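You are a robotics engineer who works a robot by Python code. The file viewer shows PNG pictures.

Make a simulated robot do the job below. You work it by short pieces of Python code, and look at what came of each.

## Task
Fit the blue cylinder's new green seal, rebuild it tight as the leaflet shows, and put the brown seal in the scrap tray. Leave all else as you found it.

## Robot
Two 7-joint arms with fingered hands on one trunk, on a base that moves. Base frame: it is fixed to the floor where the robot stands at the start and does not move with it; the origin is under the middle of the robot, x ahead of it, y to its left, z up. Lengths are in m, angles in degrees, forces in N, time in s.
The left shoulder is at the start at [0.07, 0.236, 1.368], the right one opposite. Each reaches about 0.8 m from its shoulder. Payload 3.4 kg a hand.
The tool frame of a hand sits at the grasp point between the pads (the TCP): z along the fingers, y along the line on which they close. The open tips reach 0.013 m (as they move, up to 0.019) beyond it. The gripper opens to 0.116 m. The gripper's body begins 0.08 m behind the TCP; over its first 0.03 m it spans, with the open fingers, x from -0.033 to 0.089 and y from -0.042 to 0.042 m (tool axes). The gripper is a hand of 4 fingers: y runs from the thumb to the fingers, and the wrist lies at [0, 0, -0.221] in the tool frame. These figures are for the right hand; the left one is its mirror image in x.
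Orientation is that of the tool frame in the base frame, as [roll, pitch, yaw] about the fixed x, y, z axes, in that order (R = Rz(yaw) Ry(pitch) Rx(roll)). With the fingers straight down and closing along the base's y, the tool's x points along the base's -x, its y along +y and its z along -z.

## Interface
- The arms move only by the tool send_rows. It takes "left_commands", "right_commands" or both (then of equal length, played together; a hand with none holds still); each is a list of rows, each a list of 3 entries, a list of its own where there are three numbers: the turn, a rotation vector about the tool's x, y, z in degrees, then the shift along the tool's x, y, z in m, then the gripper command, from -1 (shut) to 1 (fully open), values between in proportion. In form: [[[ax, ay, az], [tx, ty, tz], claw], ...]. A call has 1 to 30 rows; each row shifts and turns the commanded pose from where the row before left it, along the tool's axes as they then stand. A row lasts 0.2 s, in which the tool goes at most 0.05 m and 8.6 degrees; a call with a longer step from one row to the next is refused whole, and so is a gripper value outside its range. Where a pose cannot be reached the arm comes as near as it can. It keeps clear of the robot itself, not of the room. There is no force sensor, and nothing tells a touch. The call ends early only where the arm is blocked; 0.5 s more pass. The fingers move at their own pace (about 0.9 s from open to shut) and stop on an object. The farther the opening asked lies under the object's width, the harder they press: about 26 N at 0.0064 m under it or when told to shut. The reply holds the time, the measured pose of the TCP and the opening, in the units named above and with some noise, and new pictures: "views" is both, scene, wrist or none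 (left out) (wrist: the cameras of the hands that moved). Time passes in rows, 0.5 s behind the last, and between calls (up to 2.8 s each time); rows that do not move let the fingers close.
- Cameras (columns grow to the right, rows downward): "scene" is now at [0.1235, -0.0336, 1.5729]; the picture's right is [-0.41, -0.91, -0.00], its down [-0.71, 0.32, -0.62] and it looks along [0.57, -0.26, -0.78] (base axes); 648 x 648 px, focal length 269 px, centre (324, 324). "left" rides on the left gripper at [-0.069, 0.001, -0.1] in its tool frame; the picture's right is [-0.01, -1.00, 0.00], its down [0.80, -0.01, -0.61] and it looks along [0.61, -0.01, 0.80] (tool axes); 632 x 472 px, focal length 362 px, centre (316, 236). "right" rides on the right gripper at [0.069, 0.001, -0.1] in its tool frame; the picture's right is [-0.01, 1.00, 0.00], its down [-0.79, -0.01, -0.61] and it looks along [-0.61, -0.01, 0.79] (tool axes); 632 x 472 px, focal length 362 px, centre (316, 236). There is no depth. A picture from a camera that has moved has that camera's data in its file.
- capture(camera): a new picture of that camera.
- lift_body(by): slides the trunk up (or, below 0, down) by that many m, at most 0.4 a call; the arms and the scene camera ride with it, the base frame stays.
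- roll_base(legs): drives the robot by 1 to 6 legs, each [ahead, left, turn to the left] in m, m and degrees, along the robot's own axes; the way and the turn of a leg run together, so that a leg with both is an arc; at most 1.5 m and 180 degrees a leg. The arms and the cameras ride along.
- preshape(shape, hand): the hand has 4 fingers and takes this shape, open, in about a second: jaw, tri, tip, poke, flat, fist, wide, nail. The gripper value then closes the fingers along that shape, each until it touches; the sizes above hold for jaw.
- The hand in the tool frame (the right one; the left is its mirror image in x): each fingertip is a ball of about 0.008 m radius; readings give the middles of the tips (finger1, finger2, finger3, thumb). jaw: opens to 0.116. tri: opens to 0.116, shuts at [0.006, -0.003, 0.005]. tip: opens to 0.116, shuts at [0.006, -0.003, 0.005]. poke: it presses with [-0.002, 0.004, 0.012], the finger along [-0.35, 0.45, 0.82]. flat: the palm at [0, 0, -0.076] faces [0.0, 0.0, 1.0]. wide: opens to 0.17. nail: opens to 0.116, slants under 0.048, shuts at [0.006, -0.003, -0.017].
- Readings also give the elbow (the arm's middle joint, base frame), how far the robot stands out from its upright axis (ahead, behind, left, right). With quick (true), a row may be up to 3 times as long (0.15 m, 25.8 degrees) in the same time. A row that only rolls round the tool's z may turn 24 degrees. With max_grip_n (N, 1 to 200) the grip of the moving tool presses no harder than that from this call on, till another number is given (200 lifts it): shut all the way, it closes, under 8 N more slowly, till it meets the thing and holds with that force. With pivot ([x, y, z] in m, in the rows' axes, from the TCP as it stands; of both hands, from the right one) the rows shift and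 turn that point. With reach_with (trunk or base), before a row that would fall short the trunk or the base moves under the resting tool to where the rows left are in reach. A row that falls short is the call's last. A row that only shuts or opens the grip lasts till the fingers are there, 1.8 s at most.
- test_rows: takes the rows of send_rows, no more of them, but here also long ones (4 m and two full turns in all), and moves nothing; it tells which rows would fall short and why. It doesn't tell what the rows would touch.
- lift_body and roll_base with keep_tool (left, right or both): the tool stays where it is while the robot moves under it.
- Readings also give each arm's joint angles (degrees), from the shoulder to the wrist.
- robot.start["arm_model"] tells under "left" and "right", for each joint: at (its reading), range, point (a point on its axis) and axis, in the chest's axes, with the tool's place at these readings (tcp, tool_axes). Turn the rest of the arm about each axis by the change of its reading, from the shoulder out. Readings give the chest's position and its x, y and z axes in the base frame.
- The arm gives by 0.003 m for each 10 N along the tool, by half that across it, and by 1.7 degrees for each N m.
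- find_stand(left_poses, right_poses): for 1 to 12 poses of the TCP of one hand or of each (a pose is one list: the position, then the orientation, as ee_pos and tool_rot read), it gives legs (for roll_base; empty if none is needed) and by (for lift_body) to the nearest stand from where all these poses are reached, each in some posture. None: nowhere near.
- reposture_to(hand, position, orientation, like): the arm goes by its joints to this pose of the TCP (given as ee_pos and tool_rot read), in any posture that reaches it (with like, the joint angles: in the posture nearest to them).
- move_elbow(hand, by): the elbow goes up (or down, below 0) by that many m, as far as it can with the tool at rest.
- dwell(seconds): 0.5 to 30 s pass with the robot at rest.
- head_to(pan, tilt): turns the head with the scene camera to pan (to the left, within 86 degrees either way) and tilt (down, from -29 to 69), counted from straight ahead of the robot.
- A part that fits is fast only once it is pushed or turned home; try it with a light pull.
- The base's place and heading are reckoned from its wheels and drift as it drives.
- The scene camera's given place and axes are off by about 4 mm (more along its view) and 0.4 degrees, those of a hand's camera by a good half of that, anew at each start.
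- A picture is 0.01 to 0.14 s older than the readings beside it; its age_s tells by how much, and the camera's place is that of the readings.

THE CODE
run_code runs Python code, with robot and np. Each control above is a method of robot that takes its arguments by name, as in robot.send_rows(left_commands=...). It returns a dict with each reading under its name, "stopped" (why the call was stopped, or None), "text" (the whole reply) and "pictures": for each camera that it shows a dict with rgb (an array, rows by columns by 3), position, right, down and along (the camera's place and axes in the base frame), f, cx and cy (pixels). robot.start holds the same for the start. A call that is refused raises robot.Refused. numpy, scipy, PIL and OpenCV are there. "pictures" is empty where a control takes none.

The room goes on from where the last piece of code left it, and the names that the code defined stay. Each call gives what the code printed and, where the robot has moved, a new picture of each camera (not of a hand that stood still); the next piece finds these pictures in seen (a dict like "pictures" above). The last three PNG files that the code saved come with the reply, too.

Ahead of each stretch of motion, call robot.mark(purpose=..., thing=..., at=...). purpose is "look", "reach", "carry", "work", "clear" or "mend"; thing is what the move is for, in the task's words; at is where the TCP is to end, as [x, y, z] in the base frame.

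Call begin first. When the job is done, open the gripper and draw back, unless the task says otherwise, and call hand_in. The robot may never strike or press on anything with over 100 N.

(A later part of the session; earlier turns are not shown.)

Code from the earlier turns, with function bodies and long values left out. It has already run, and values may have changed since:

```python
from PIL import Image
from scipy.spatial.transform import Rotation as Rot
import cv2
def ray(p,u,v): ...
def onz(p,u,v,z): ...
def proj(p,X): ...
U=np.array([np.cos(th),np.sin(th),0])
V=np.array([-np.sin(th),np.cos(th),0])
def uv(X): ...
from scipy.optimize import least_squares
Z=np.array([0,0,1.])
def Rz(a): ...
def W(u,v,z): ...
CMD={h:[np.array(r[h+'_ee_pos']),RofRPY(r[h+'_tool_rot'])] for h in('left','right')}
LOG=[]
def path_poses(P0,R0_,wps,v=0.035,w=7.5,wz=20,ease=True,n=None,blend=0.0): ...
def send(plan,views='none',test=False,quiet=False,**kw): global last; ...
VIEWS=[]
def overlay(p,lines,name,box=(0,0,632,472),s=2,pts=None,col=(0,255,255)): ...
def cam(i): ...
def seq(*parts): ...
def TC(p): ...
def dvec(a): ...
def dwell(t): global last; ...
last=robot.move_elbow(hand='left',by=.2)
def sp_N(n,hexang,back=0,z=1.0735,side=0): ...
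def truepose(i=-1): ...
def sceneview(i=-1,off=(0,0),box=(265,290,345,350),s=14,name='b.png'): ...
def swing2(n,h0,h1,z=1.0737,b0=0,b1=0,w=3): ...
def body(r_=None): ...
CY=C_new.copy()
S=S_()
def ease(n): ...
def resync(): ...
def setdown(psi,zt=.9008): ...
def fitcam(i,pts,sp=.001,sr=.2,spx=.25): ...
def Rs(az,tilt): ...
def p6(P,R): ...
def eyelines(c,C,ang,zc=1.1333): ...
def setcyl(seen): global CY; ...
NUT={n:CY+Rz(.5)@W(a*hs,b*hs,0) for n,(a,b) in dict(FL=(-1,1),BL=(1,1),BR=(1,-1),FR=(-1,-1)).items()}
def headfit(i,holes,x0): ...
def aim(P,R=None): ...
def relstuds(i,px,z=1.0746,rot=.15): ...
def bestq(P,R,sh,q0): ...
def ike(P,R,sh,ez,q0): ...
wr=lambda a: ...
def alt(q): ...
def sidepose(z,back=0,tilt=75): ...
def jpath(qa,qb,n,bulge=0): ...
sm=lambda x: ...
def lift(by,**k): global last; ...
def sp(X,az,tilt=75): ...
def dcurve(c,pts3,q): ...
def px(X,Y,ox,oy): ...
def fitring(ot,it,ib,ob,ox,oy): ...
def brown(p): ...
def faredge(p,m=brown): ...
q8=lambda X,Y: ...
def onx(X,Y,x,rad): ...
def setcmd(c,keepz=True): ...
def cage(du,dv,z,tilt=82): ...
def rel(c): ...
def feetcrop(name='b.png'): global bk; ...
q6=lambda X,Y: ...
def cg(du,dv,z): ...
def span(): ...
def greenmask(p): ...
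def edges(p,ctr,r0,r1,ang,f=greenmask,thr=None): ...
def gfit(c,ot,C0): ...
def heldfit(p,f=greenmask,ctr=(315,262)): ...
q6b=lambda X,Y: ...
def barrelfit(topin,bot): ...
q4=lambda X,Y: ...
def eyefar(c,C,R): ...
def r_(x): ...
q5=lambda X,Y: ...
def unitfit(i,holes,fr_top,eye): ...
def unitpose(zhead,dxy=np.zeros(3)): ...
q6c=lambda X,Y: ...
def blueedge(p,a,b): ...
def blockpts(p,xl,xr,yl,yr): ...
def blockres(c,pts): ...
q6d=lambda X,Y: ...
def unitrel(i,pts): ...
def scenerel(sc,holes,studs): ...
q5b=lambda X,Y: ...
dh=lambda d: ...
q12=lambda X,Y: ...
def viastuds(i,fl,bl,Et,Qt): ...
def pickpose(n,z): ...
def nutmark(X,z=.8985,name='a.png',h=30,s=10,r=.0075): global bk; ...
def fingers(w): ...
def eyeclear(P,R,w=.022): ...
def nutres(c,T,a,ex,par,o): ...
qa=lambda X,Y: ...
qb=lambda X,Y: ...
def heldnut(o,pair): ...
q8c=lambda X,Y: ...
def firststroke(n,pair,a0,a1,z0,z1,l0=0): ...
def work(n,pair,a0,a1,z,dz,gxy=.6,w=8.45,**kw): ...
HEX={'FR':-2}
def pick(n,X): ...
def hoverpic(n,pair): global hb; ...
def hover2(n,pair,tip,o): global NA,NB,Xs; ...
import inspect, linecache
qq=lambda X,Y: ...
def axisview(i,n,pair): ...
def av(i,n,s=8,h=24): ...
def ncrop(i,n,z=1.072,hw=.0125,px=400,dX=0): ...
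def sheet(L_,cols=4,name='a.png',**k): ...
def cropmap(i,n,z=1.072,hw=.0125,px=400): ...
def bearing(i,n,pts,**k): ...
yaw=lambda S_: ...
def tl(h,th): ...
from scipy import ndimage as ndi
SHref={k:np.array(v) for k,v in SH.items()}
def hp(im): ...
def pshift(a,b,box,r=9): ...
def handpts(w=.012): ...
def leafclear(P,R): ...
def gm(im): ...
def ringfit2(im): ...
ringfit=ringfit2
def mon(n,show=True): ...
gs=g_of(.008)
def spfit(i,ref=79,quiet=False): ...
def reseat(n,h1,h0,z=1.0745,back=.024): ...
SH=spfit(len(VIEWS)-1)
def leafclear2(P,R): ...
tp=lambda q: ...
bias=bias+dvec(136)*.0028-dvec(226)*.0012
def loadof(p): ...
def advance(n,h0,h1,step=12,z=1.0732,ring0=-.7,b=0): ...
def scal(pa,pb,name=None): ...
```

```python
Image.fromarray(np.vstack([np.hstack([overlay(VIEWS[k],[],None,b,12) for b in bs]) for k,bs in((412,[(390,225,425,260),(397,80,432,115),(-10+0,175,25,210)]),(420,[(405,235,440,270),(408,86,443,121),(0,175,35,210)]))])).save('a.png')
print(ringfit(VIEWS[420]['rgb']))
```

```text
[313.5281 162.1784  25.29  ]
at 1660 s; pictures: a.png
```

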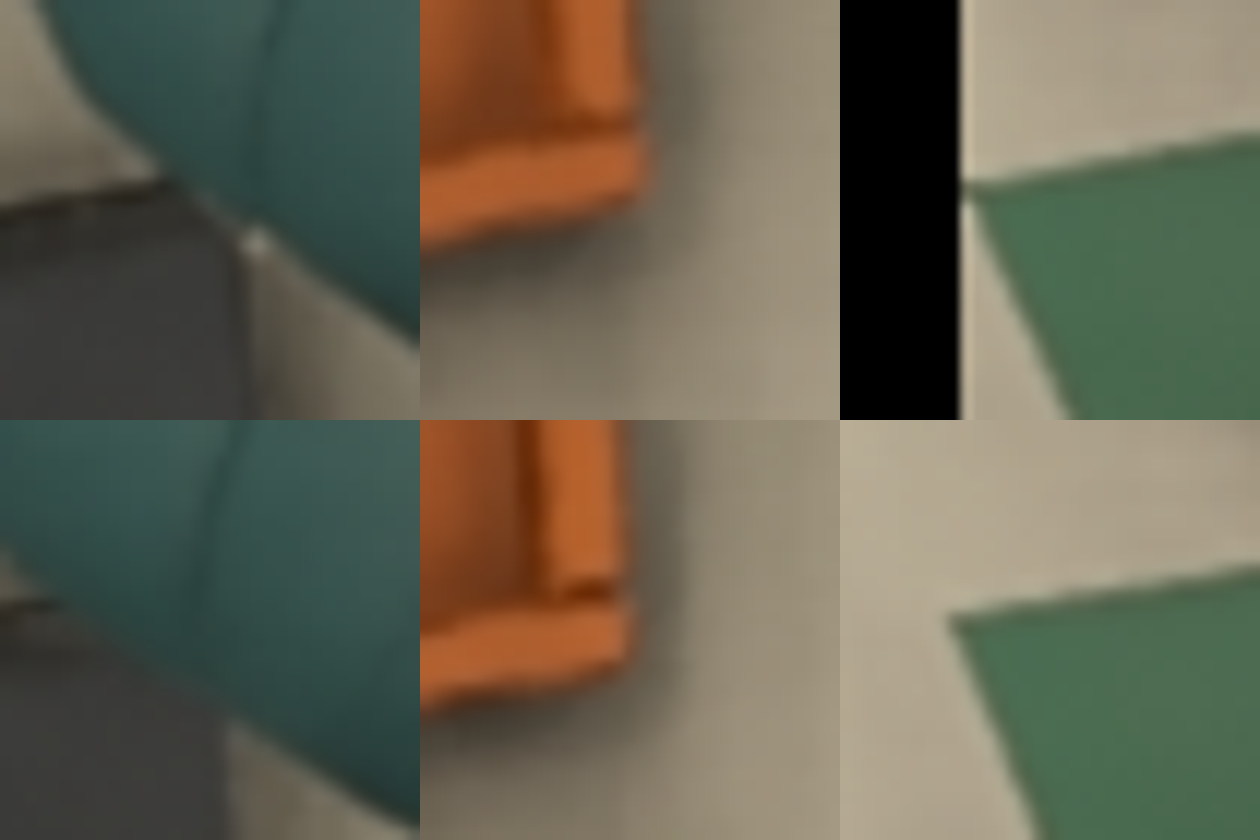

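```python
def edge_pts(im,p0,p1,n=8,r=4):
    g=ndi.gaussian_filter(im.astype(float).mean(2),.7); p0,p1=np.array(p0,float),np.array(p1,float); t=(p1-p0)/np.linalg.norm(p1-p0); nn=np.array([-t[1],t[0]]); out=[]
    for s in np.linspace(0,1,n):
        q=p0+(p1-p0)*s; rr=np.arange(-r,r+.01,.1); pr=ndi.map_coordinates(g,[q[1]+rr*nn[1]-.5,q[0]+rr*nn[0]-.5],order=3); d=np.abs(np.gradient(pr)); out.append(q+nn*rr[d.argmax()])
    return np.array(out)
for k,tr,mt,e1,e2 in((412,(397+222/12,80+200/12),(-10+125/12,175+185/12),((352,251),(400,241.5)),((411,250),(415,290))),(420,(408+208/12,86+245/12),(108/12,175+195/12),((362,256.5),(408,250)),((424,264),(427,290)))):
    VIEWS[k]['load']=20; c=cam(k); A=onz(c,*tr,.888); B=onz(c,*mt,.882); E1=np.array([uv(onz(c,*q,.883)) for q in edge_pts(VIEWS[k]['rgb'],*e1)]); E2=np.array([uv(onz(c,*q,.892)) for q in edge_pts(VIEWS[k]['rgb'],*e2)])
    d=uv(A-B); f=np.polyfit(E1[:,0],E1[:,1],1)
    print(k,'tray',uv(A).round(4),'mat',uv(B).round(4),'ang',round(np.degrees(np.arctan2(d[1],d[0])),2),'left edge slope',round(np.degrees(np.arctan(f[0])),2),'v at .72 rel tray',round((np.polyval(f,.72)-uv(A)[1])*1000,1),'back edge u rel tray',round((E2[:,0].mean()-uv(A)[0])*1000,1))
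```

```text
412 tray [ 0.7512 -0.2656  0.888 ] mat [ 0.4068 -0.2784  0.882 ] ang 2.13 left edge slope 0.78 v at .72 rel tray -115.0 back edge u rel tray -14.6
420 tray [ 0.7517 -0.265   0.888 ] mat [ 0.4074 -0.2773  0.882 ] ang 2.05 left edge slope -1.59 v at .72 rel tray -115.7 back edge u rel tray -11.4
at 1660 s; pictures: none, as the robot has not moved
```

```python
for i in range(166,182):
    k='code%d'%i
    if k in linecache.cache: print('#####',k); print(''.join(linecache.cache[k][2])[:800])
sheet([(k,'BL') for k in range(92,108)],cols=4,hw=.013,px=300,z=1.074)
```

```text
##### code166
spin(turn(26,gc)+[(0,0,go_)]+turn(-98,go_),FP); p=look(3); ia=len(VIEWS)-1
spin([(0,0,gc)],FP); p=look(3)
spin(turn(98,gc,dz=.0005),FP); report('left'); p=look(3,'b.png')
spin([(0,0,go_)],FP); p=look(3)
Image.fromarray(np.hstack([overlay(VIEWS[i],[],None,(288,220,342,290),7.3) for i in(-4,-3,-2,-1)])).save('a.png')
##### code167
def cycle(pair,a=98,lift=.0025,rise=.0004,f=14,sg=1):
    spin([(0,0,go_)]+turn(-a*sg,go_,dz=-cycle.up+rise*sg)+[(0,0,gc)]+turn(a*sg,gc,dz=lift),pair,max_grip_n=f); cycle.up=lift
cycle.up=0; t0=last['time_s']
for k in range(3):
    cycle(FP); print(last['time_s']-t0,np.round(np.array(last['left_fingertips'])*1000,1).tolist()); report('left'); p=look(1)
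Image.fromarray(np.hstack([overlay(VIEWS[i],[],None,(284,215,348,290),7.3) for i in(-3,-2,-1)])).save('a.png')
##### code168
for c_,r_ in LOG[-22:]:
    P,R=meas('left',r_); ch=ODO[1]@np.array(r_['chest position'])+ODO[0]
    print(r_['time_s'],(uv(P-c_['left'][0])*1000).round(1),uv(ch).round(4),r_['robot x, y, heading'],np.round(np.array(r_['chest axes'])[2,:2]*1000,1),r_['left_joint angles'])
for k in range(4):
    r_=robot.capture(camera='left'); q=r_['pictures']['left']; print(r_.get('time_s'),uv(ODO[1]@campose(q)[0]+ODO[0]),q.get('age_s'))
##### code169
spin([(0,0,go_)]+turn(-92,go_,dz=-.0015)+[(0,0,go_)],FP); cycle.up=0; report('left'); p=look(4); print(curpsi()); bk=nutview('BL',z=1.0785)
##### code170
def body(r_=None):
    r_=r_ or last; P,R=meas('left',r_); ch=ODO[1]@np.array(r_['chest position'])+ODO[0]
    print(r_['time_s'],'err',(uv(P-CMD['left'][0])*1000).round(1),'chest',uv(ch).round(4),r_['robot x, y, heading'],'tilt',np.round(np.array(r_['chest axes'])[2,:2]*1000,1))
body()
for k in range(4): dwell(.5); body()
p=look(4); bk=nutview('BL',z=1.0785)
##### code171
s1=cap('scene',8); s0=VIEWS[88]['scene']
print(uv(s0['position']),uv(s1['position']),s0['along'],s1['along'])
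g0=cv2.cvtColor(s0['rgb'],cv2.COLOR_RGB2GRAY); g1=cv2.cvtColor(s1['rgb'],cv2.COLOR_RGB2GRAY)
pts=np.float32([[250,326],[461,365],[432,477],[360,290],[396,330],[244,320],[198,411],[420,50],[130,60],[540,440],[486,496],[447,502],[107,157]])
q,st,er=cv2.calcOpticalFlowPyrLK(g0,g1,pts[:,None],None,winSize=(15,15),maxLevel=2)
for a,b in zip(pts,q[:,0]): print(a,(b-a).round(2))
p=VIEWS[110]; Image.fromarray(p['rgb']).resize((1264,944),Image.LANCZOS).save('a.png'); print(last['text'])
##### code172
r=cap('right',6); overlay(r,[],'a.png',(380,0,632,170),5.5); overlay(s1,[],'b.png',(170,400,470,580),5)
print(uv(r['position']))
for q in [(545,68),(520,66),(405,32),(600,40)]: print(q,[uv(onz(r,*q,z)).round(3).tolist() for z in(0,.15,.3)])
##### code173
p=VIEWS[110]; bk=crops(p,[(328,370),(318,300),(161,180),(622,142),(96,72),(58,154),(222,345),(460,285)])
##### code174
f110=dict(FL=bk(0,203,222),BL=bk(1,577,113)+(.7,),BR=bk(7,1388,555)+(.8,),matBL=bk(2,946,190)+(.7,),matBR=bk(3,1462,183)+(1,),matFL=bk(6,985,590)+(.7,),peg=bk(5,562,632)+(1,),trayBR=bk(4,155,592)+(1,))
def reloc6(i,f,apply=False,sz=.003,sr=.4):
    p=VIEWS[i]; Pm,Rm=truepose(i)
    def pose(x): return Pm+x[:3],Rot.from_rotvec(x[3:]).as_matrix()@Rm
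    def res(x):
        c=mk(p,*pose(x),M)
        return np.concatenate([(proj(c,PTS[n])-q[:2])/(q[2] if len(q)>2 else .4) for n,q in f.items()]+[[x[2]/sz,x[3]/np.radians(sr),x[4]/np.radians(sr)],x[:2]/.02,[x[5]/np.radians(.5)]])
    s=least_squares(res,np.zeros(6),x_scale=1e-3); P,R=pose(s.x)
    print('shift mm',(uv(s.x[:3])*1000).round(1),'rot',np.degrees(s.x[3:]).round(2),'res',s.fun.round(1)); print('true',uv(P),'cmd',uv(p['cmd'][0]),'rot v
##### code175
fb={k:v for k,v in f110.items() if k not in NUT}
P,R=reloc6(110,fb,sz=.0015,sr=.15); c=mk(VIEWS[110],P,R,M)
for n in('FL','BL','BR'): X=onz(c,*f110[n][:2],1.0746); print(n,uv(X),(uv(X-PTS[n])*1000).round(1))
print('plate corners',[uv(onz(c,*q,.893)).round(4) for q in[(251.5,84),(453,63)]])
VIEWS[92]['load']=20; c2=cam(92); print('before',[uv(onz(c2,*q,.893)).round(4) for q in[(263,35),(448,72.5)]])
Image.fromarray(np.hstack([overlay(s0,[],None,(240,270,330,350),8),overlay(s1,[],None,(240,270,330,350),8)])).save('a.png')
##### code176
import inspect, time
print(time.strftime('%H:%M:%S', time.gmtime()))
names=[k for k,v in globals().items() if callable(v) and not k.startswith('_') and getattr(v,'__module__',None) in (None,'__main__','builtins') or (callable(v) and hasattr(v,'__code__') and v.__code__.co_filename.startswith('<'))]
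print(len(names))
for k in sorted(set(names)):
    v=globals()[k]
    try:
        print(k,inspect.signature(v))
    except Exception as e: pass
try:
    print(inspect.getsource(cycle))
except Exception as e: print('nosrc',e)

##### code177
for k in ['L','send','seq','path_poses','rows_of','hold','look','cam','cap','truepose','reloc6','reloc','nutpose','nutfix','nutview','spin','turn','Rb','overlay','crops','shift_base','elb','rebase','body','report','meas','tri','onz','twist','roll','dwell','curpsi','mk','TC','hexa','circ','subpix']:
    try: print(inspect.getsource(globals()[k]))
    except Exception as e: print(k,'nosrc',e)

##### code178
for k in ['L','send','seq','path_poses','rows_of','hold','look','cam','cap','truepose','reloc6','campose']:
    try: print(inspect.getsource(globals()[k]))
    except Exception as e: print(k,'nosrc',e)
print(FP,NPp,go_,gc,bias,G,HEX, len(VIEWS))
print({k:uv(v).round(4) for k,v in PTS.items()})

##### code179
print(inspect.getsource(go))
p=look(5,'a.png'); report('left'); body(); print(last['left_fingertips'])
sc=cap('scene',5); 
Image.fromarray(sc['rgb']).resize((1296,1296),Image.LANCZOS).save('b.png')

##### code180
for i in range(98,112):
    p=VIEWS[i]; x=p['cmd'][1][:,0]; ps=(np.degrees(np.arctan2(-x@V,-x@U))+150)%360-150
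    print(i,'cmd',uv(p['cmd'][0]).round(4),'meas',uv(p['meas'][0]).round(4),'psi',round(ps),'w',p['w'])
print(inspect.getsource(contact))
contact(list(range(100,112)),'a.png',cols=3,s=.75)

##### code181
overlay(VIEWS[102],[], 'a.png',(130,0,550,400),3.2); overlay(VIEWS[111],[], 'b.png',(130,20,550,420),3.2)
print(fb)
at 1660 s; pictures: a.png
```

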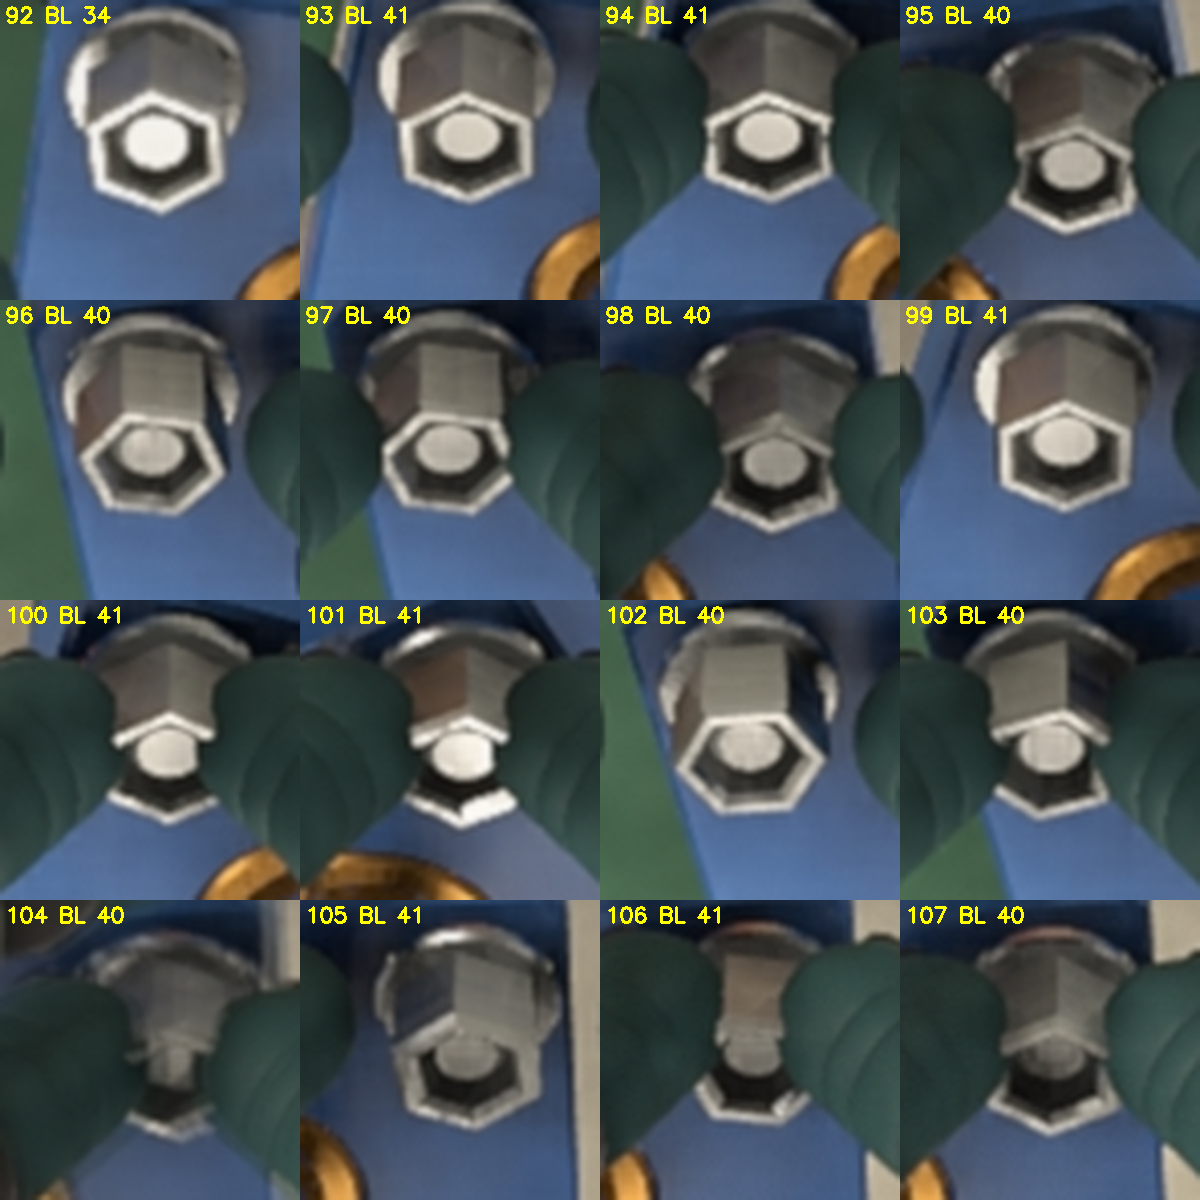

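```python
for j,(c_,r_) in enumerate(LOG):
    if 'chest axes' not in r_ or r_['time_s']>620: continue
    Pc,Rc=c_['left']; u_=uv(Pc)
    if not(1.05<u_[2]<1.085 and u_[0]>.5): continue
    x=Rc[:,0]; ps=(np.degrees(np.arctan2(-x@V,-x@U))+150)%360-150
    if np.hypot(u_[0]-.672,u_[1]+.4546)<.06: continue
    print(j,r_['time_s'],u_.round(4),'psi',round(ps,1),'tilt',np.round(np.array(r_['chest axes'])[2,:2]*1000,1),'tips',np.round(np.array(r_['left_fingertips'])[:,1]*1000,1),'pos',np.round(r_['left_ee_pos'],4) if 'left_ee_pos' in r_ else '')
```

```text
22 60.0 [ 0.6725 -0.3654  1.07  ] psi 90.0 tilt [ 2.7 -0.7] tips [ 66.7  65.6 -67.3 -66.3] pos [ 0.5782 -0.503   1.0703]
30 74.9 [ 0.6629 -0.3199  1.0637] psi 75.8 tilt [ 2.8 -1.1] tips [ 9.9 10.2 -9.7 -9.3] pos [ 0.5767 -0.4572  1.0649]
31 76.6 [ 0.664  -0.3404  1.0601] psi 75.8 tilt [ 2.8 -1. ] tips [ 2.7  3.9 -5.3 -5.3] pos [ 0.5744 -0.4765  1.0631]
46 109.9 [ 0.6732 -0.2754  1.0776] psi 77.9 tilt [ 2.9 -0.8] tips [ 12.9  11.9 -11.  -15.1] pos [ 0.5977 -0.4151  1.0808]
47 111.6 [ 0.6734 -0.2989  1.0767] psi 78.3 tilt [ 2.8 -0.8] tips [ 12.9  11.9 -11.  -15.8] pos [ 0.593  -0.4383  1.0788]
48 113.3 [ 0.6394 -0.2957  1.0772] psi 93.3 tilt [ 4.1 -0.7] tips [ 11.9  11.9 -11.  -16.8] pos [ 0.5634 -0.4285  1.0787]
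49 115.1 [ 0.6057 -0.3014  1.0772] psi 108.3 tilt [2.5 0.2] tips [ 12.9  11.9 -11.  -16.3] pos [ 0.5257 -0.4255  1.0766]
50 117.0 [ 0.5652 -0.3221  1.0772] psi 128.3 tilt [ 2.3 -0.3] tips [ 12.9  11.9 -11.  -16.3] pos [ 0.4812 -0.4356  1.0782]
51 118.3 [ 0.547  -0.3065  1.0772] psi 128.3 tilt [ 2.6 -0.8] tips [ 12.9  11.9 -11.  -16.3] pos [ 0.4679 -0.418   1.0765]
52 120.9 [ 0.7306 -0.275   1.0759] psi 78.9 tilt [ 2.9 -0.7] tips [ 12.9  11.9 -11.  -16.3] pos [ 0.6523 -0.4277  1.0743]
53 122.8 [ 0.7322 -0.2985  1.0814] psi 79.1 tilt [ 3.2 -0.6] tips [ 12.9  11.9 -11.2 -15.7] pos [ 0.6507 -0.4522  1.084 ]
54 123.3 [ 0.7307 -0.2985  1.0797] psi 79.1 tilt [ 3.3 -0.6] tips [ 12.9  11.9 -11.2 -15.7] pos [ 0.6495 -0.4505  1.081 ]
55 126.4 [ 0.6318 -0.3152  1.0797] psi 124.1 tilt [ 2.5 -0.4] tips [ 11.9  11.9 -10.3 -15.9] pos [ 0.5487 -0.4443  1.0805]
93 240.9 [ 0.6136 -0.6373  1.0639] psi -103.4 tilt [ 2.7 -1.2] tips [ 12.7   6.1  -3.8 -13.1] pos [ 0.4575 -0.7579  1.0646]
94 242.6 [ 0.6155 -0.6067  1.0639] psi -103.4 tilt [ 2.3 -2.1] tips [ 12.7   6.1  -5.4 -13.1] pos [ 0.4643 -0.7301  1.0651]
95 244.3 [ 0.6467 -0.6102  1.0639] psi -89.4 tilt [ 1.1 -1.7] tips [ 11.2   4.8  -5.4 -15.2] pos [ 0.491  -0.74    1.0642]
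96 247.2 [ 0.7154 -0.5905  1.0639] psi -57.4 tilt [ 3.1 -2.1] tips [ 11.6   4.8  -5.4 -14. ] pos [ 0.5667 -0.7338  1.0638]
97 250.1 [ 0.6732 -0.6343  1.0647] psi -103.4 tilt [ 2.9 -1.3] tips [ 11.6   4.8  -5.4 -14. ] pos [ 0.5151 -0.7657  1.0632]
98 251.6 [ 0.675  -0.6086  1.0655] psi -103.4 tilt [ 2.8 -1.3] tips [ 11.6   4.8  -5.4 -14. ] pos [ 0.5226 -0.7426  1.0655]
99 253.4 [ 0.7063 -0.6124  1.0655] psi -89.4 tilt [ 1.7 -0.7] tips [ 11.6   4.8  -4.9 -14. ] pos [ 0.5522 -0.7532  1.0666]
100 256.6 [ 0.7774 -0.5891  1.0643] psi -55.4 tilt [ 3.  -1.5] tips [ 11.6   4.8  -4.9 -14.2] pos [ 0.6289 -0.746   1.0637]
106 273.7 [ 0.7219 -0.419   1.0779] psi 12.0 tilt [ 2.9 -0.8] tips [ 20.1  19.2 -19.4 -19. ] pos [ 0.6119 -0.5707  1.0763]
107 274.8 [ 0.7219 -0.419   1.0779] psi 12.0 tilt [ 3.  -0.7] tips [  6.1  13.6 -14.   -8. ] pos [ 0.6119 -0.5705  1.0759]
108 277.1 [ 0.7066 -0.4042  1.0789] psi 80.0 tilt [ 2.8 -0.8] tips [  6.1  13.6 -12.4  -8. ] pos [ 0.5993 -0.5506  1.0793]
111 286.1 [ 0.7059 -0.4041  1.0794] psi 82.0 tilt [ 2.7 -1. ] tips [  6.7  12.1 -13.3  -7.7] pos [ 0.5978 -0.5508  1.0792]
112 289.2 [ 0.7213 -0.417   1.0779] psi 18.0 tilt [ 2.9 -1. ] tips [ 19.7  18.7 -19.6 -19.6] pos [ 0.6118 -0.5662  1.0778]
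113 290.7 [ 0.7213 -0.417   1.0779] psi 18.0 tilt [ 2.8 -1.1] tips [  4.3   9.9 -12.3  -3.7] pos [ 0.6103 -0.5669  1.0779]
114 292.4 [ 0.7128 -0.4065  1.0779] psi 60.0 tilt [ 2.4 -1.2] tips [  4.3   9.9 -11.2  -3.7] pos [ 0.6032 -0.5535  1.077 ]
117 306.2 [ 0.7046 -0.404   1.0784] psi 86.0 tilt [ 1.2 -1.5] tips [-2.6 11.6 -9.9 -8.8] pos [ 0.5968 -0.552   1.0779]
118 308.5 [ 0.7046 -0.404   1.0784] psi 86.0 tilt [ 2.6 -0.8] tips [ 19.5  18.2 -18.1 -19.1] pos [ 0.5986 -0.5478  1.078 ]
119 315.3 [ 0.7046 -0.404   1.0813] psi 86.0 tilt [2.4 0.2] tips [ 10.   11.8  -7.9 -10.1] pos [ 0.5973 -0.5478  1.0778]
120 327.1 [ 0.7046 -0.404   1.0817] psi 86.0 tilt [ 2.6 -0.9] tips [  2.5  12.4 -11.2  -5.1] pos [ 0.5959 -0.5487  1.0783]
121 339.1 [ 0.7046 -0.404   1.0821] psi 86.0 tilt [3.2 1. ] tips [ 4.9 11.  -9.5 -6.4] pos [ 0.5977 -0.5455  1.0779]
at 1660 s; pictures: none, as the robot has not moved
```

```python
def ringfit2(im,xr=(292,332)):
    E=gm(im); a=np.radians(np.r_[np.arange(35,146,3),np.arange(215,326,3)]); b=np.radians(np.r_[np.arange(60,121,3),np.arange(195,346,3)]); k12=np.cos(np.pi/12)/np.cos(a%(np.pi/6)-np.pi/12)
    def sc(x):
        xs=np.r_[x[0]+x[2]*k12*np.cos(a),x[0]+x[2]*1.385*np.cos(b)]; ys=np.r_[x[1]+x[2]*k12*np.sin(a)*1.02,x[1]+x[2]*1.385*np.sin(b)*1.02]
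        return -ndi.map_coordinates(E,[ys-.5,xs-.5],order=1).mean()
    from scipy.optimize import minimize
    x0=min(([x,y,r] for x in np.arange(*xr,1.) for y in np.arange(152,170,1.) for r in(24.8,25.5)),key=sc); s=minimize(sc,x0,method='Nelder-Mead',options=dict(initial_simplex=np.vstack([x0,x0+np.eye(3)*.4]))); return s.x
ringfit=ringfit2
print(ringfit(VIEWS[420]['rgb']),ringfit(VIEWS[84]['rgb']),ringfit(VIEWS[87]['rgb']))
dwell(1.0); body(); p=mon('FL'); print(ringfit(p['rgb'])); scal(VIEWS[408],p)
Image.fromarray(np.hstack([overlay(VIEWS[k],[],None,(225,100,445,460),2.4) for k in(84,420,421)])).save('a.png')
```

```text
[299.9297 158.7052  25.3727] [324.0804 162.381   25.7363] [320.8378 163.7257  26.0669]
1660.6 err [-4.6  3.  -0.2] chest [ 0.1137 -0.65    1.366 ] [-0.0331, -0.6636, -24.9] tilt [-0.2  1.4]
view 421
cmd hexang 92.0 by ring 97.1 by shank 99.8 lag along/across/up [1.6 6.8 0.1] 
   seat-nut [   5.9   -7.5 1086.6] ring y 5.1 seat in tool [110.  -11.1 -65. ] tips [18.4  8.4 -3.9 -9.8] tilt [-0.2  1.4]
[296.0147 155.7826  25.4223]
static [[0.55, -3.36], [0.88, -3.4], [0.59, -1.67], [0.01, -1.87]]
eye [-0.34 -1.15] head [-0.29 -0.42] gland [-0.38 -1.45]
at 1661 s; pictures: scene, a.png
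```

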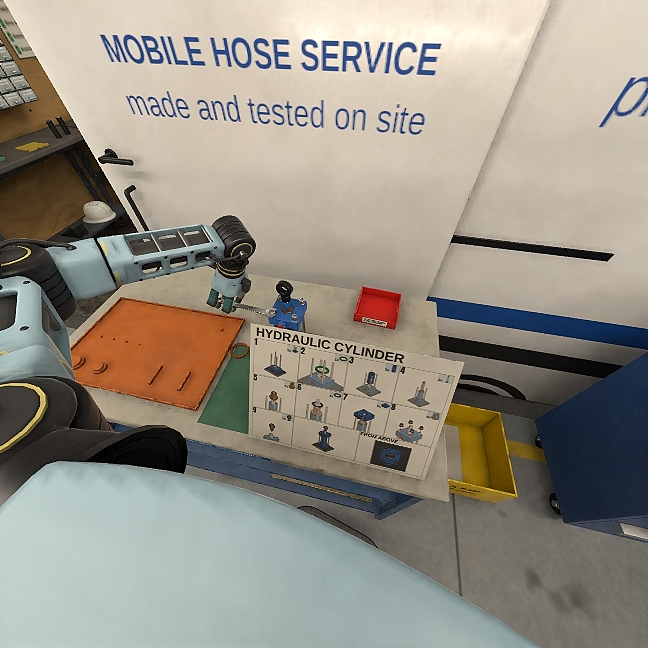

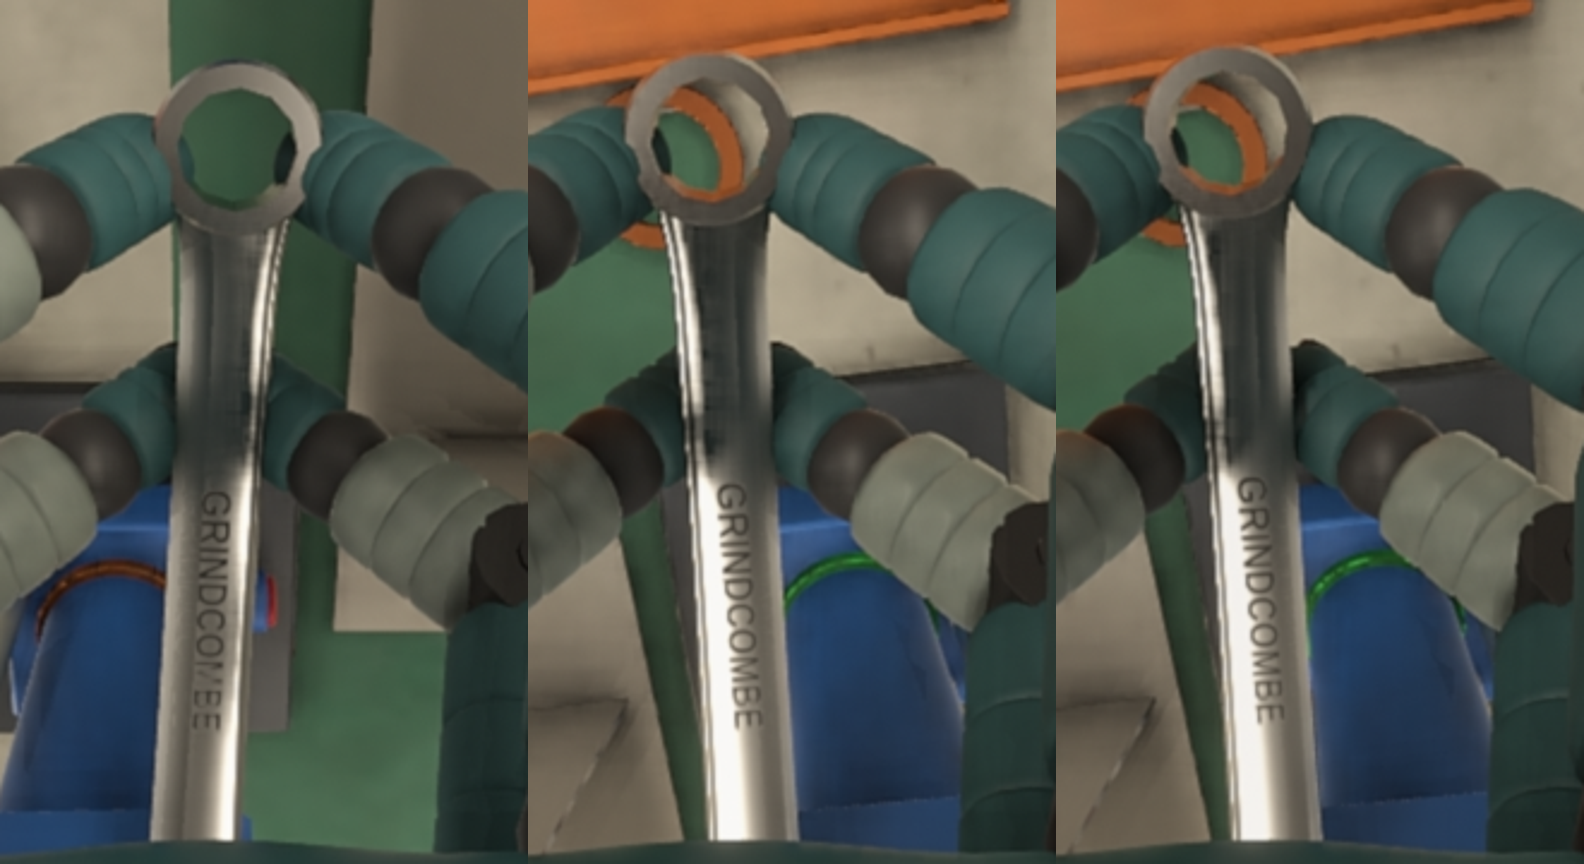

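```python
send(seq(([sp_N('FL',a,b,1.0732) for a,b in((95,.0008),(99,.0015),(101.5,.0015),(102,.0015))],gs)),quiet=True); p=mon('FL'); print(ringfit(p['rgb'])); scal(VIEWS[408],p); spfit(len(VIEWS)-1)
Image.fromarray(np.hstack([overlay(VIEWS[k],[],None,(225,100,445,460),2.4) for k in(419,421,422)])).save('a.png'); sceneview(off=(-.9,-3.55),box=(245,288,295,332),s=18,name='b.png')
```

```text
view 422
cmd hexang 102.0 by ring 103.2 by shank 103.4 lag along/across/up [0.4 1.3 0.6] 
   seat-nut [   4.1   -1.2 1071.3] ring y -0.2 seat in tool [116.8  -0.3 -50.9] tips [ 14.5   5.2  -5.4 -12.8] tilt [ 2.7 -0.1]
[314.8566 157.6271  25.2368]
static [[-0.42, -2.5], [0.12, -2.5], [0.45, -1.67], [-0.75, -1.59]]
eye [-0.55 -1.35] head [-0.37 -0.61] gland [-0.56 -1.31] 
422 [('BE', [-0.6, -5.1], 0.56)] ring [ 0.16 -6.97 -0.06] rot [ 0.01 -0.59  0.18] seat [116.8  -0.3 -50.9]
jaw seat [ 0.6406 -0.4252  1.0724]
at 1663 s; pictures: scene, left, a.png, b.png
```

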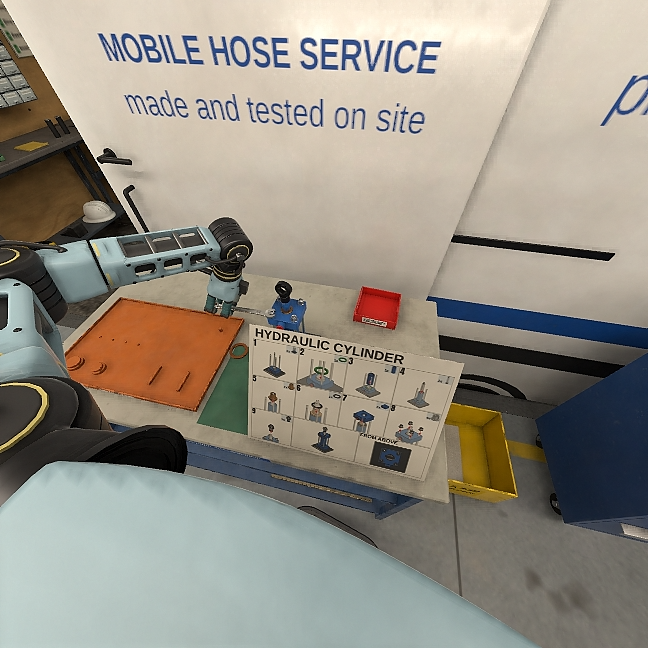

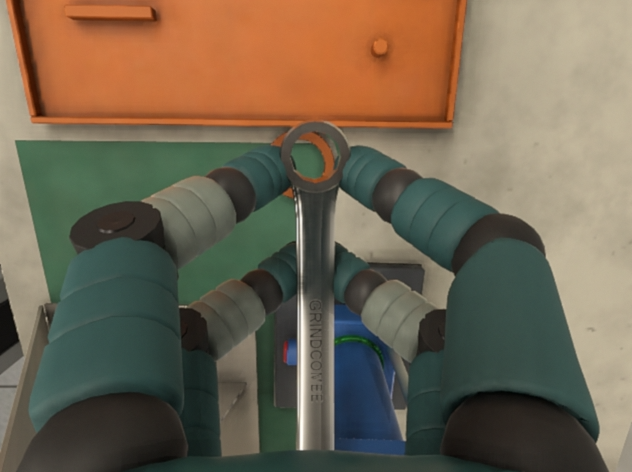

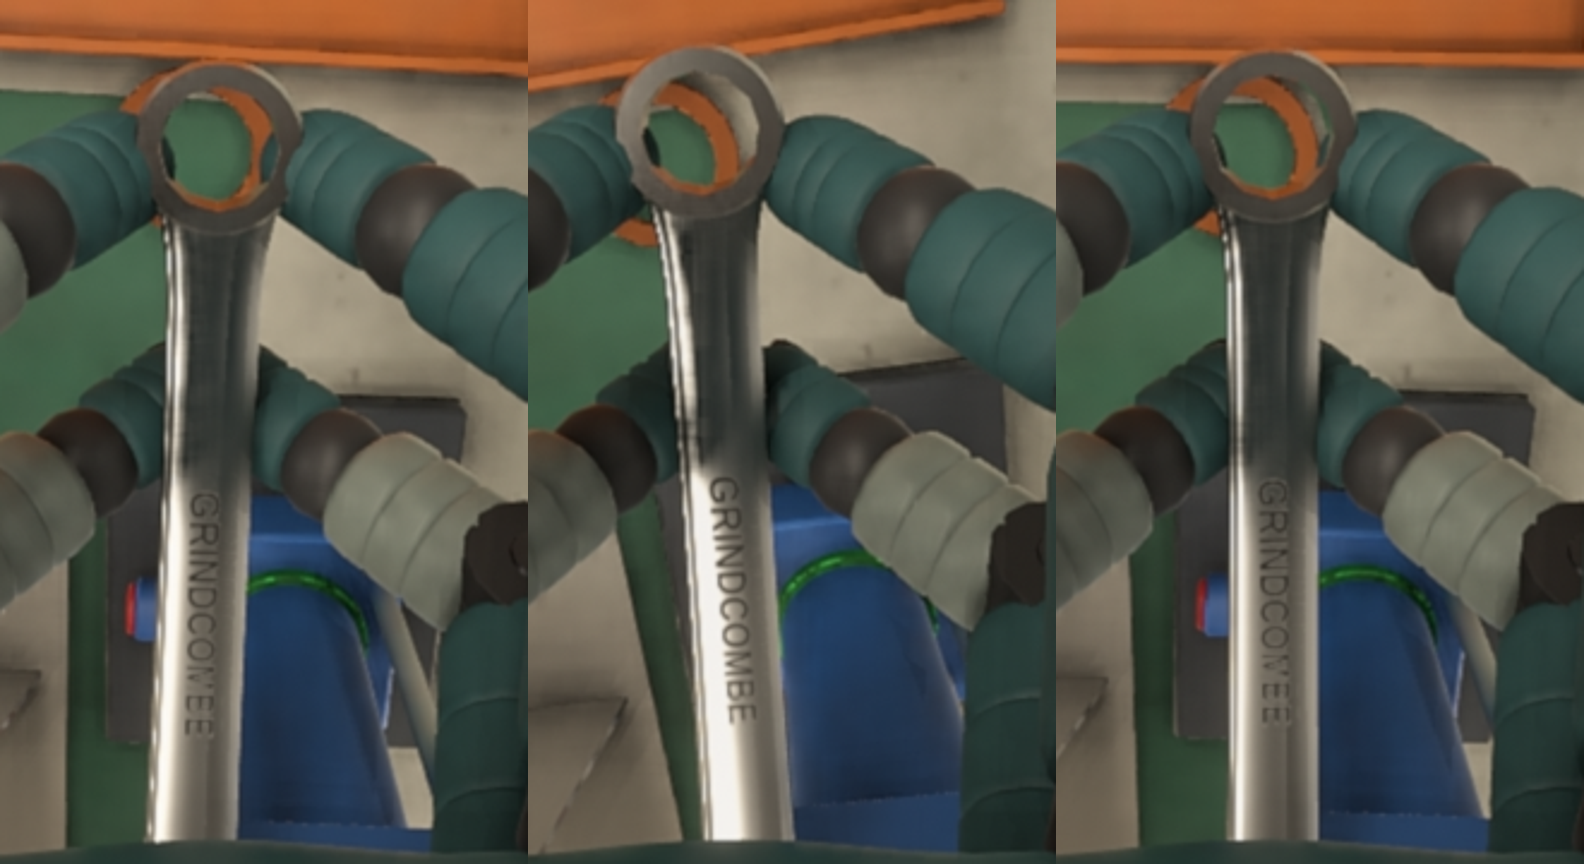

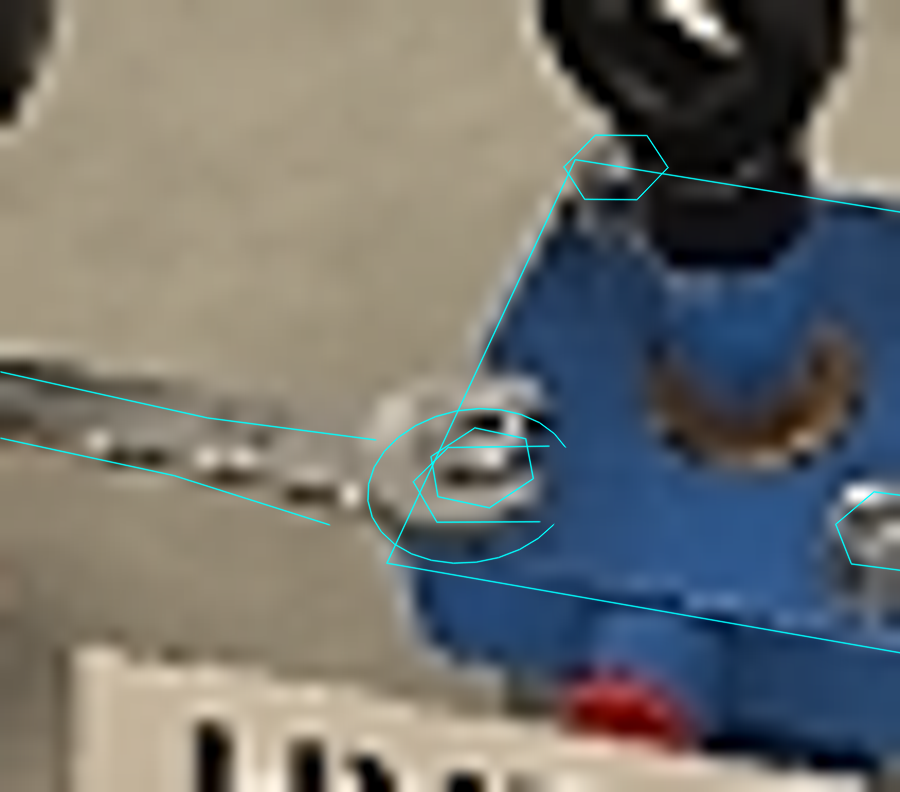

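```python
def line_uv(c,im,p0,p1,z,n=10,r=3.5): return np.array([uv(onz(c,*q,z))[:2] for q in edge_pts(im,p0,p1,n,r)])
ims=[]
for k in(419,422):
    VIEWS[k]['load']=20; c=cam(k); im=VIEWS[k]['rgb']; sq=np.array([CY*[1,1,0]+Rz(S.yaw)@W(a*.074,b*.074,0)+Z*.891 for a,b in[(1,1),(1,-1),(-1,-1),(-1,1),(1,1)]])
    ims.append(overlay(VIEWS[k],[proj(c,sq)],None,(255,245,440,425),4.2))
Image.fromarray(np.hstack(ims)).save('a.png')
```

```text
at 1663 s; pictures: a.png
```

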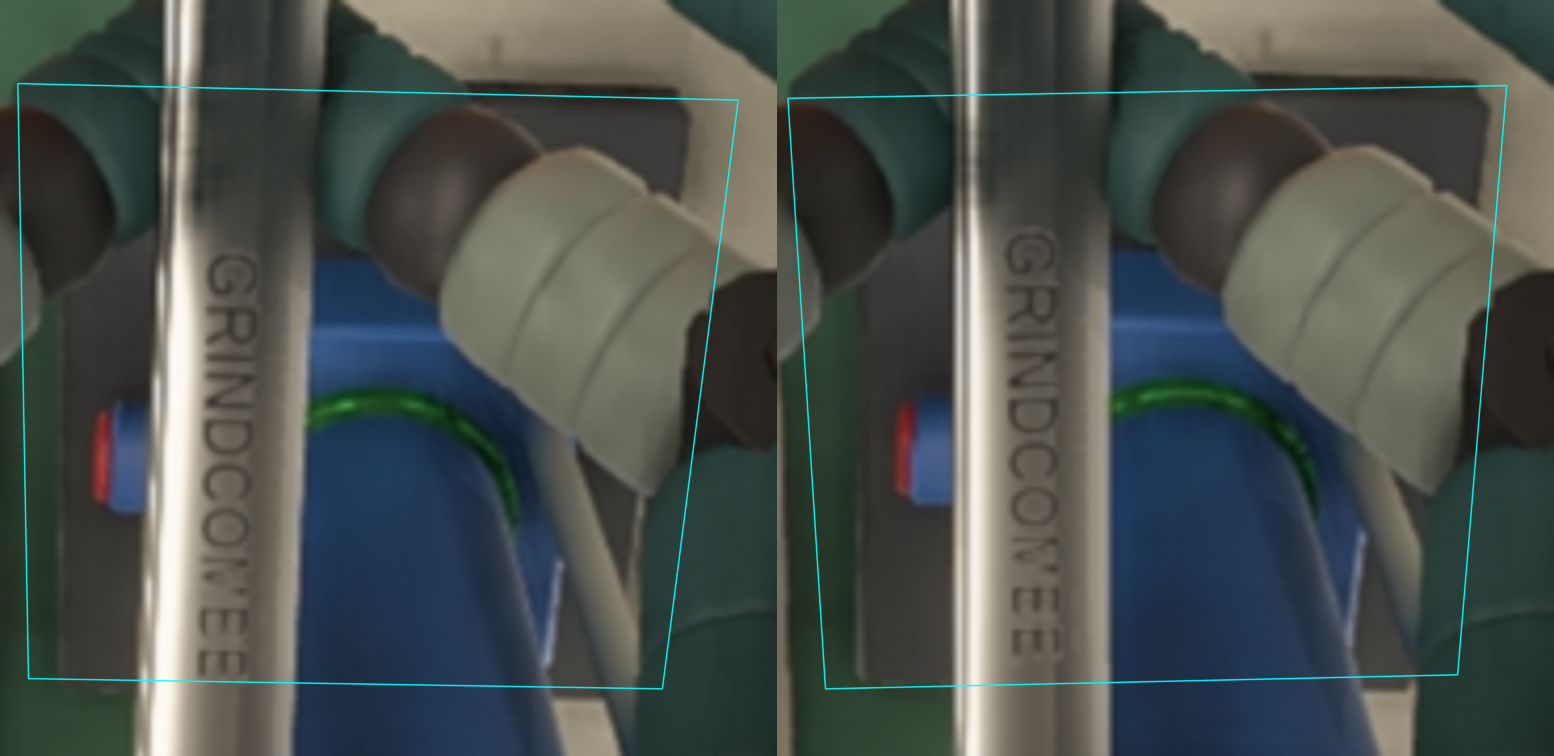

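```python
def pc(k,pts,ref):
    c=cam(k); return np.array([onz(c,255+x/4.2,245+y/4.2,.891) for x,y in pts]),np.array([onz(c,*q,.888) for q in ref])
from scipy.ndimage import gaussian_filter
Image.fromarray(np.vstack([np.hstack([overlay(VIEWS[k],[],None,b,10) for b in bs]) for k,bs in((419,[(440,115,480,155),(15,100,55,140)]),(422,[(435,108,475,148),(12,103,52,143)]))])).save('a.png')
A_,_=pc(419,[(690,112),(62,690),(637,700)],[]); B_,_=pc(422,[(713,102),(81,682),(631,692)],[]); print([uv(x).round(4) for x in A_],[uv(x).round(4) for x in B_])
for k,e in((419,[((368,264.5),(412,266.5)),((269.5,320),(269.5,402)),((392,411),(402,411.5))]),(422,[((372,262.5),(418,264)),((274,320),(274,400))])):
    c=cam(k); E=line_uv(c,VIEWS[k]['rgb'],*e[0],.882); F=line_uv(c,VIEWS[k]['rgb'],*e[1],.891); print(k,'left edge',np.degrees(np.arctan(np.polyfit(E[:,0],E[:,1],1)[0])).round(2),E.mean(0).round(4),'front',(-np.degrees(np.arctan(np.polyfit(F[:,1],F[:,0],1)[0]))).round(2),F.mean(0).round(4))
```

```text
[array([ 0.7349, -0.3822,  0.891 ]), array([ 0.6073, -0.533 ,  0.891 ]), array([ 0.7419, -0.5305,  0.891 ])] [array([ 0.7413, -0.3827,  0.891 ]), array([ 0.6072, -0.5282,  0.891 ]), array([ 0.7362, -0.5319,  0.891 ])]
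419 left edge 0.67 [ 0.711  -0.3805] front -0.39 [ 0.6064 -0.4786]
422 left edge -1.8 [ 0.7173 -0.3806] front -2.78 [ 0.6089 -0.4748]
at 1663 s; pictures: a.png
```

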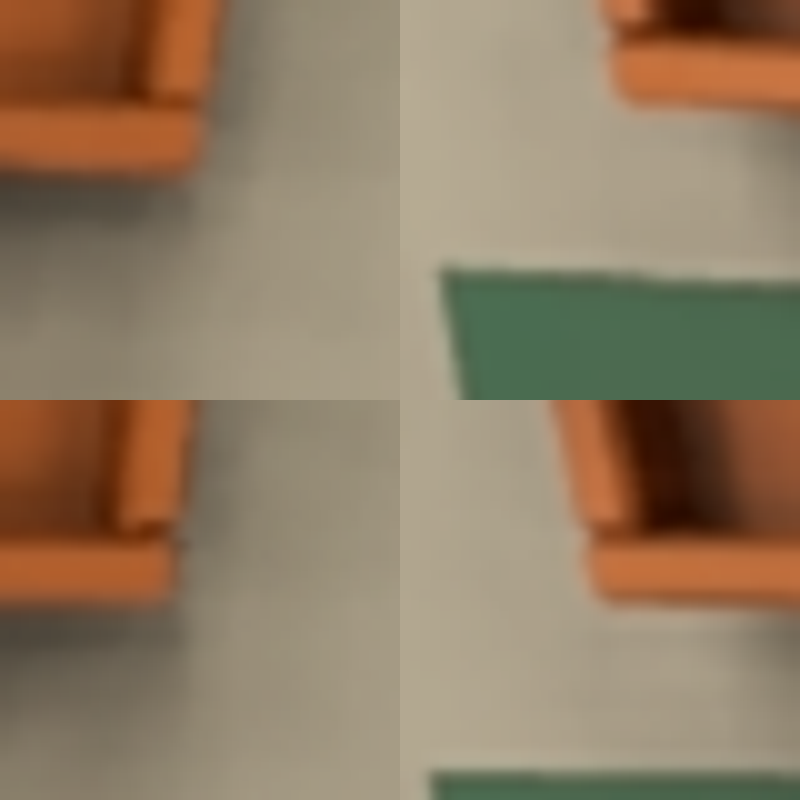

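```python
r419=[onz(cam(419),459.3,133.0,.888),onz(cam(419),19,126.7,.882)]; r422=[onz(cam(422),452.2,128.3,.888),onz(cam(422),15,140.2,.882)]
dref=[b-a for a,b in zip(r419,r422)]; print([(uv(d)*1000).round(1) for d in dref]); dcam=dref[0]*.75+dref[1]*.25
def movecyl(d,ang):
    global CY
    C=CY*[1,1,0]
    for n in NUT: NUT[n]=C+d*[1,1,0]+Rz(ang)@(NUT[n]*[1,1,0]-C); HEX[n]+=ang
    CY=sum(NUT.values())/4; S.yaw+=ang; S.eye+=ang; print({n:uv(v)[:2].round(4).tolist() for n,v in NUT.items()},round(S.yaw,2))
HEX.update(FL=45+2.4,BL=49); movecyl(W(.00315,.00215,0)-dcam,-2.4)
SH=spfit(422); P,R=truepose(); print(uv(P+R@SH['nut']))
```

```text
[array([0.8, 0.4, 0. ]), array([1.3, 0.8, 0. ])]
{'FL': [0.6449, -0.4241], 'BL': [0.7037, -0.4261], 'BR': [0.7018, -0.4836], 'FR': [0.6435, -0.4817]} -1.22
422 [('BE', [-0.6, -5.1], 0.56)] ring [ 0.16 -6.97 -0.06] rot [ 0.01 -0.59  0.18] seat [116.8  -0.3 -50.9]
[ 0.6428 -0.423   1.0713]
at 1663 s; pictures: none, as the robot has not moved
```

```python
def spfit(i,ref=79,quiet=False):
    a,b=hp(VIEWS[ref]['rgb']),hp(VIEWS[i]['rgb']); obs=[]
    ra,rb=np.array([314.7,164.6,25.3]),ringfit(VIEWS[i]['rgb']); dy=int(round((rb-ra)[1])); dx=int(round((rb-ra)[0]*.3)); b=np.roll(b,(-dy,-dx),(0,1))
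    for nm,box in(('GR',(305,304,320,330)),('IN',(305,325,320,352)),('CO',(305,348,320,375)),('BE',(304,378,319,409))):
        d,s=pshift(a,b,box,r=7)
        if s>.4 and np.abs(d).max()<6.9: obs.append((nm,np.array([(box[0]+box[2])/2,(box[1]+box[3])/2]),d+[dx,dy],s))
    tc=TC(VIEWS[i]); n_=SHref['R'][:,2]
    def onpl(px,X0): o,d=ray(tc,*px); return o+d*((X0-o)@n_)/(d@n_)
    Xs_=[onpl(px,SHref['O']) for _,px,_,_ in obs]+[onpl(ra[:2],SHref['rc'])]; ds=[o[2] for o in obs]+[rb[:2]-ra[:2]]
    T=lambda x,X:Rot.from_rotvec(x[3:]).apply(X-SHref['rc'])+SHref['rc']+x[:3]; ax=SHref['R'][:,0]
    res=lambda x:np.concatenate([(proj(tc,T(x,X))-proj(tc,X)-d)/.3 for X,d in zip(Xs_,ds)]+[[x[:3]@ax/.005,x[:3]@n_/.0005,x[3]/np.radians(1),x[4]/np.radians(3),x[5]/np.radians(3)]])
    s=least_squares(res,np.zeros(6),x_scale=1e-3,loss='soft_l1'); o={k:(Rot.from_rotvec(s.x[3:]).as_matrix()@v if k=='R' else T(s.x,v)) for k,v in SHref.items()}; o['px']=rb-ra
    if not quiet: print(i,[(n,d.round(1).tolist(),round(float(sc),2)) for n,_,d,sc in obs],'ring',(rb-ra).round(2),'rot',np.degrees(s.x[3:]).round(2),'seat',(o['nut']*1000).round(1))
    return o
SH=spfit(422); P,R=truepose(); bias=P+R@SH['nut']-(CMD['left'][0]+CMD['left'][1]@SH['nut']); print(uv(bias)*1000,uv(P+R@SH['nut']))
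robot.mark(purpose='reach',thing='back-left flange nut, with the spanner',at=[float(x) for x in sp_N('BL',106.6)[0]])
P0,R0c=CMD['left']; a=path_poses(P0,R0c,[(P0+dvec(103)*.024+Z*.002,R0c)],n=3,ease=False)
b=path_poses(*a[-1],[sp_N('BL',106.6,.026,1.0742)],v=.018)
send(seq((a+b+b[-1:],gs)),quiet=True); p=mon('BL'); SH=spfit(len(VIEWS)-1); sceneview(off=(-.9,-3.55),box=(252,285,302,327),s=20,name='a.png')
```

```text
422 [('GR', [3.2, -6.0], 0.58), ('IN', [3.7, -5.9], 0.7), ('CO', [4.0, -5.5], 0.71), ('BE', [-0.6, -5.1], 0.56)] ring [ 0.16 -6.97 -0.06] rot [ 0.22 -0.07 -1.2 ] seat [116.7  -3.6 -51.3]
[ 0.4371  0.416  -0.5576] [ 0.6461 -0.4231  1.0718]
view 423
cmd hexang 106.6 by ring 109.3 by shank 106.8 lag along/across/up [-0.4  1.1  2.9] 
   seat-nut [  24.6    7.4 1075.2] ring y -0.5 seat in tool [116.8  -2.6 -51.1] tips [ 14.5   5.2  -5.4 -13.6] tilt [ 2.8 -0.5]
423 [('GR', [2.8, -5.8], 0.5), ('IN', [2.8, -5.6], 0.55), ('CO', [2.9, -5.2], 0.72)] ring [ 1.22 -6.83  0.3 ] rot [ 0.08 -0.24 -0.64] seat [116.8  -2.6 -51.1]
jaw seat [ 0.6956 -0.4017  1.0752]
at 1665 s; pictures: scene, left, a.png
```

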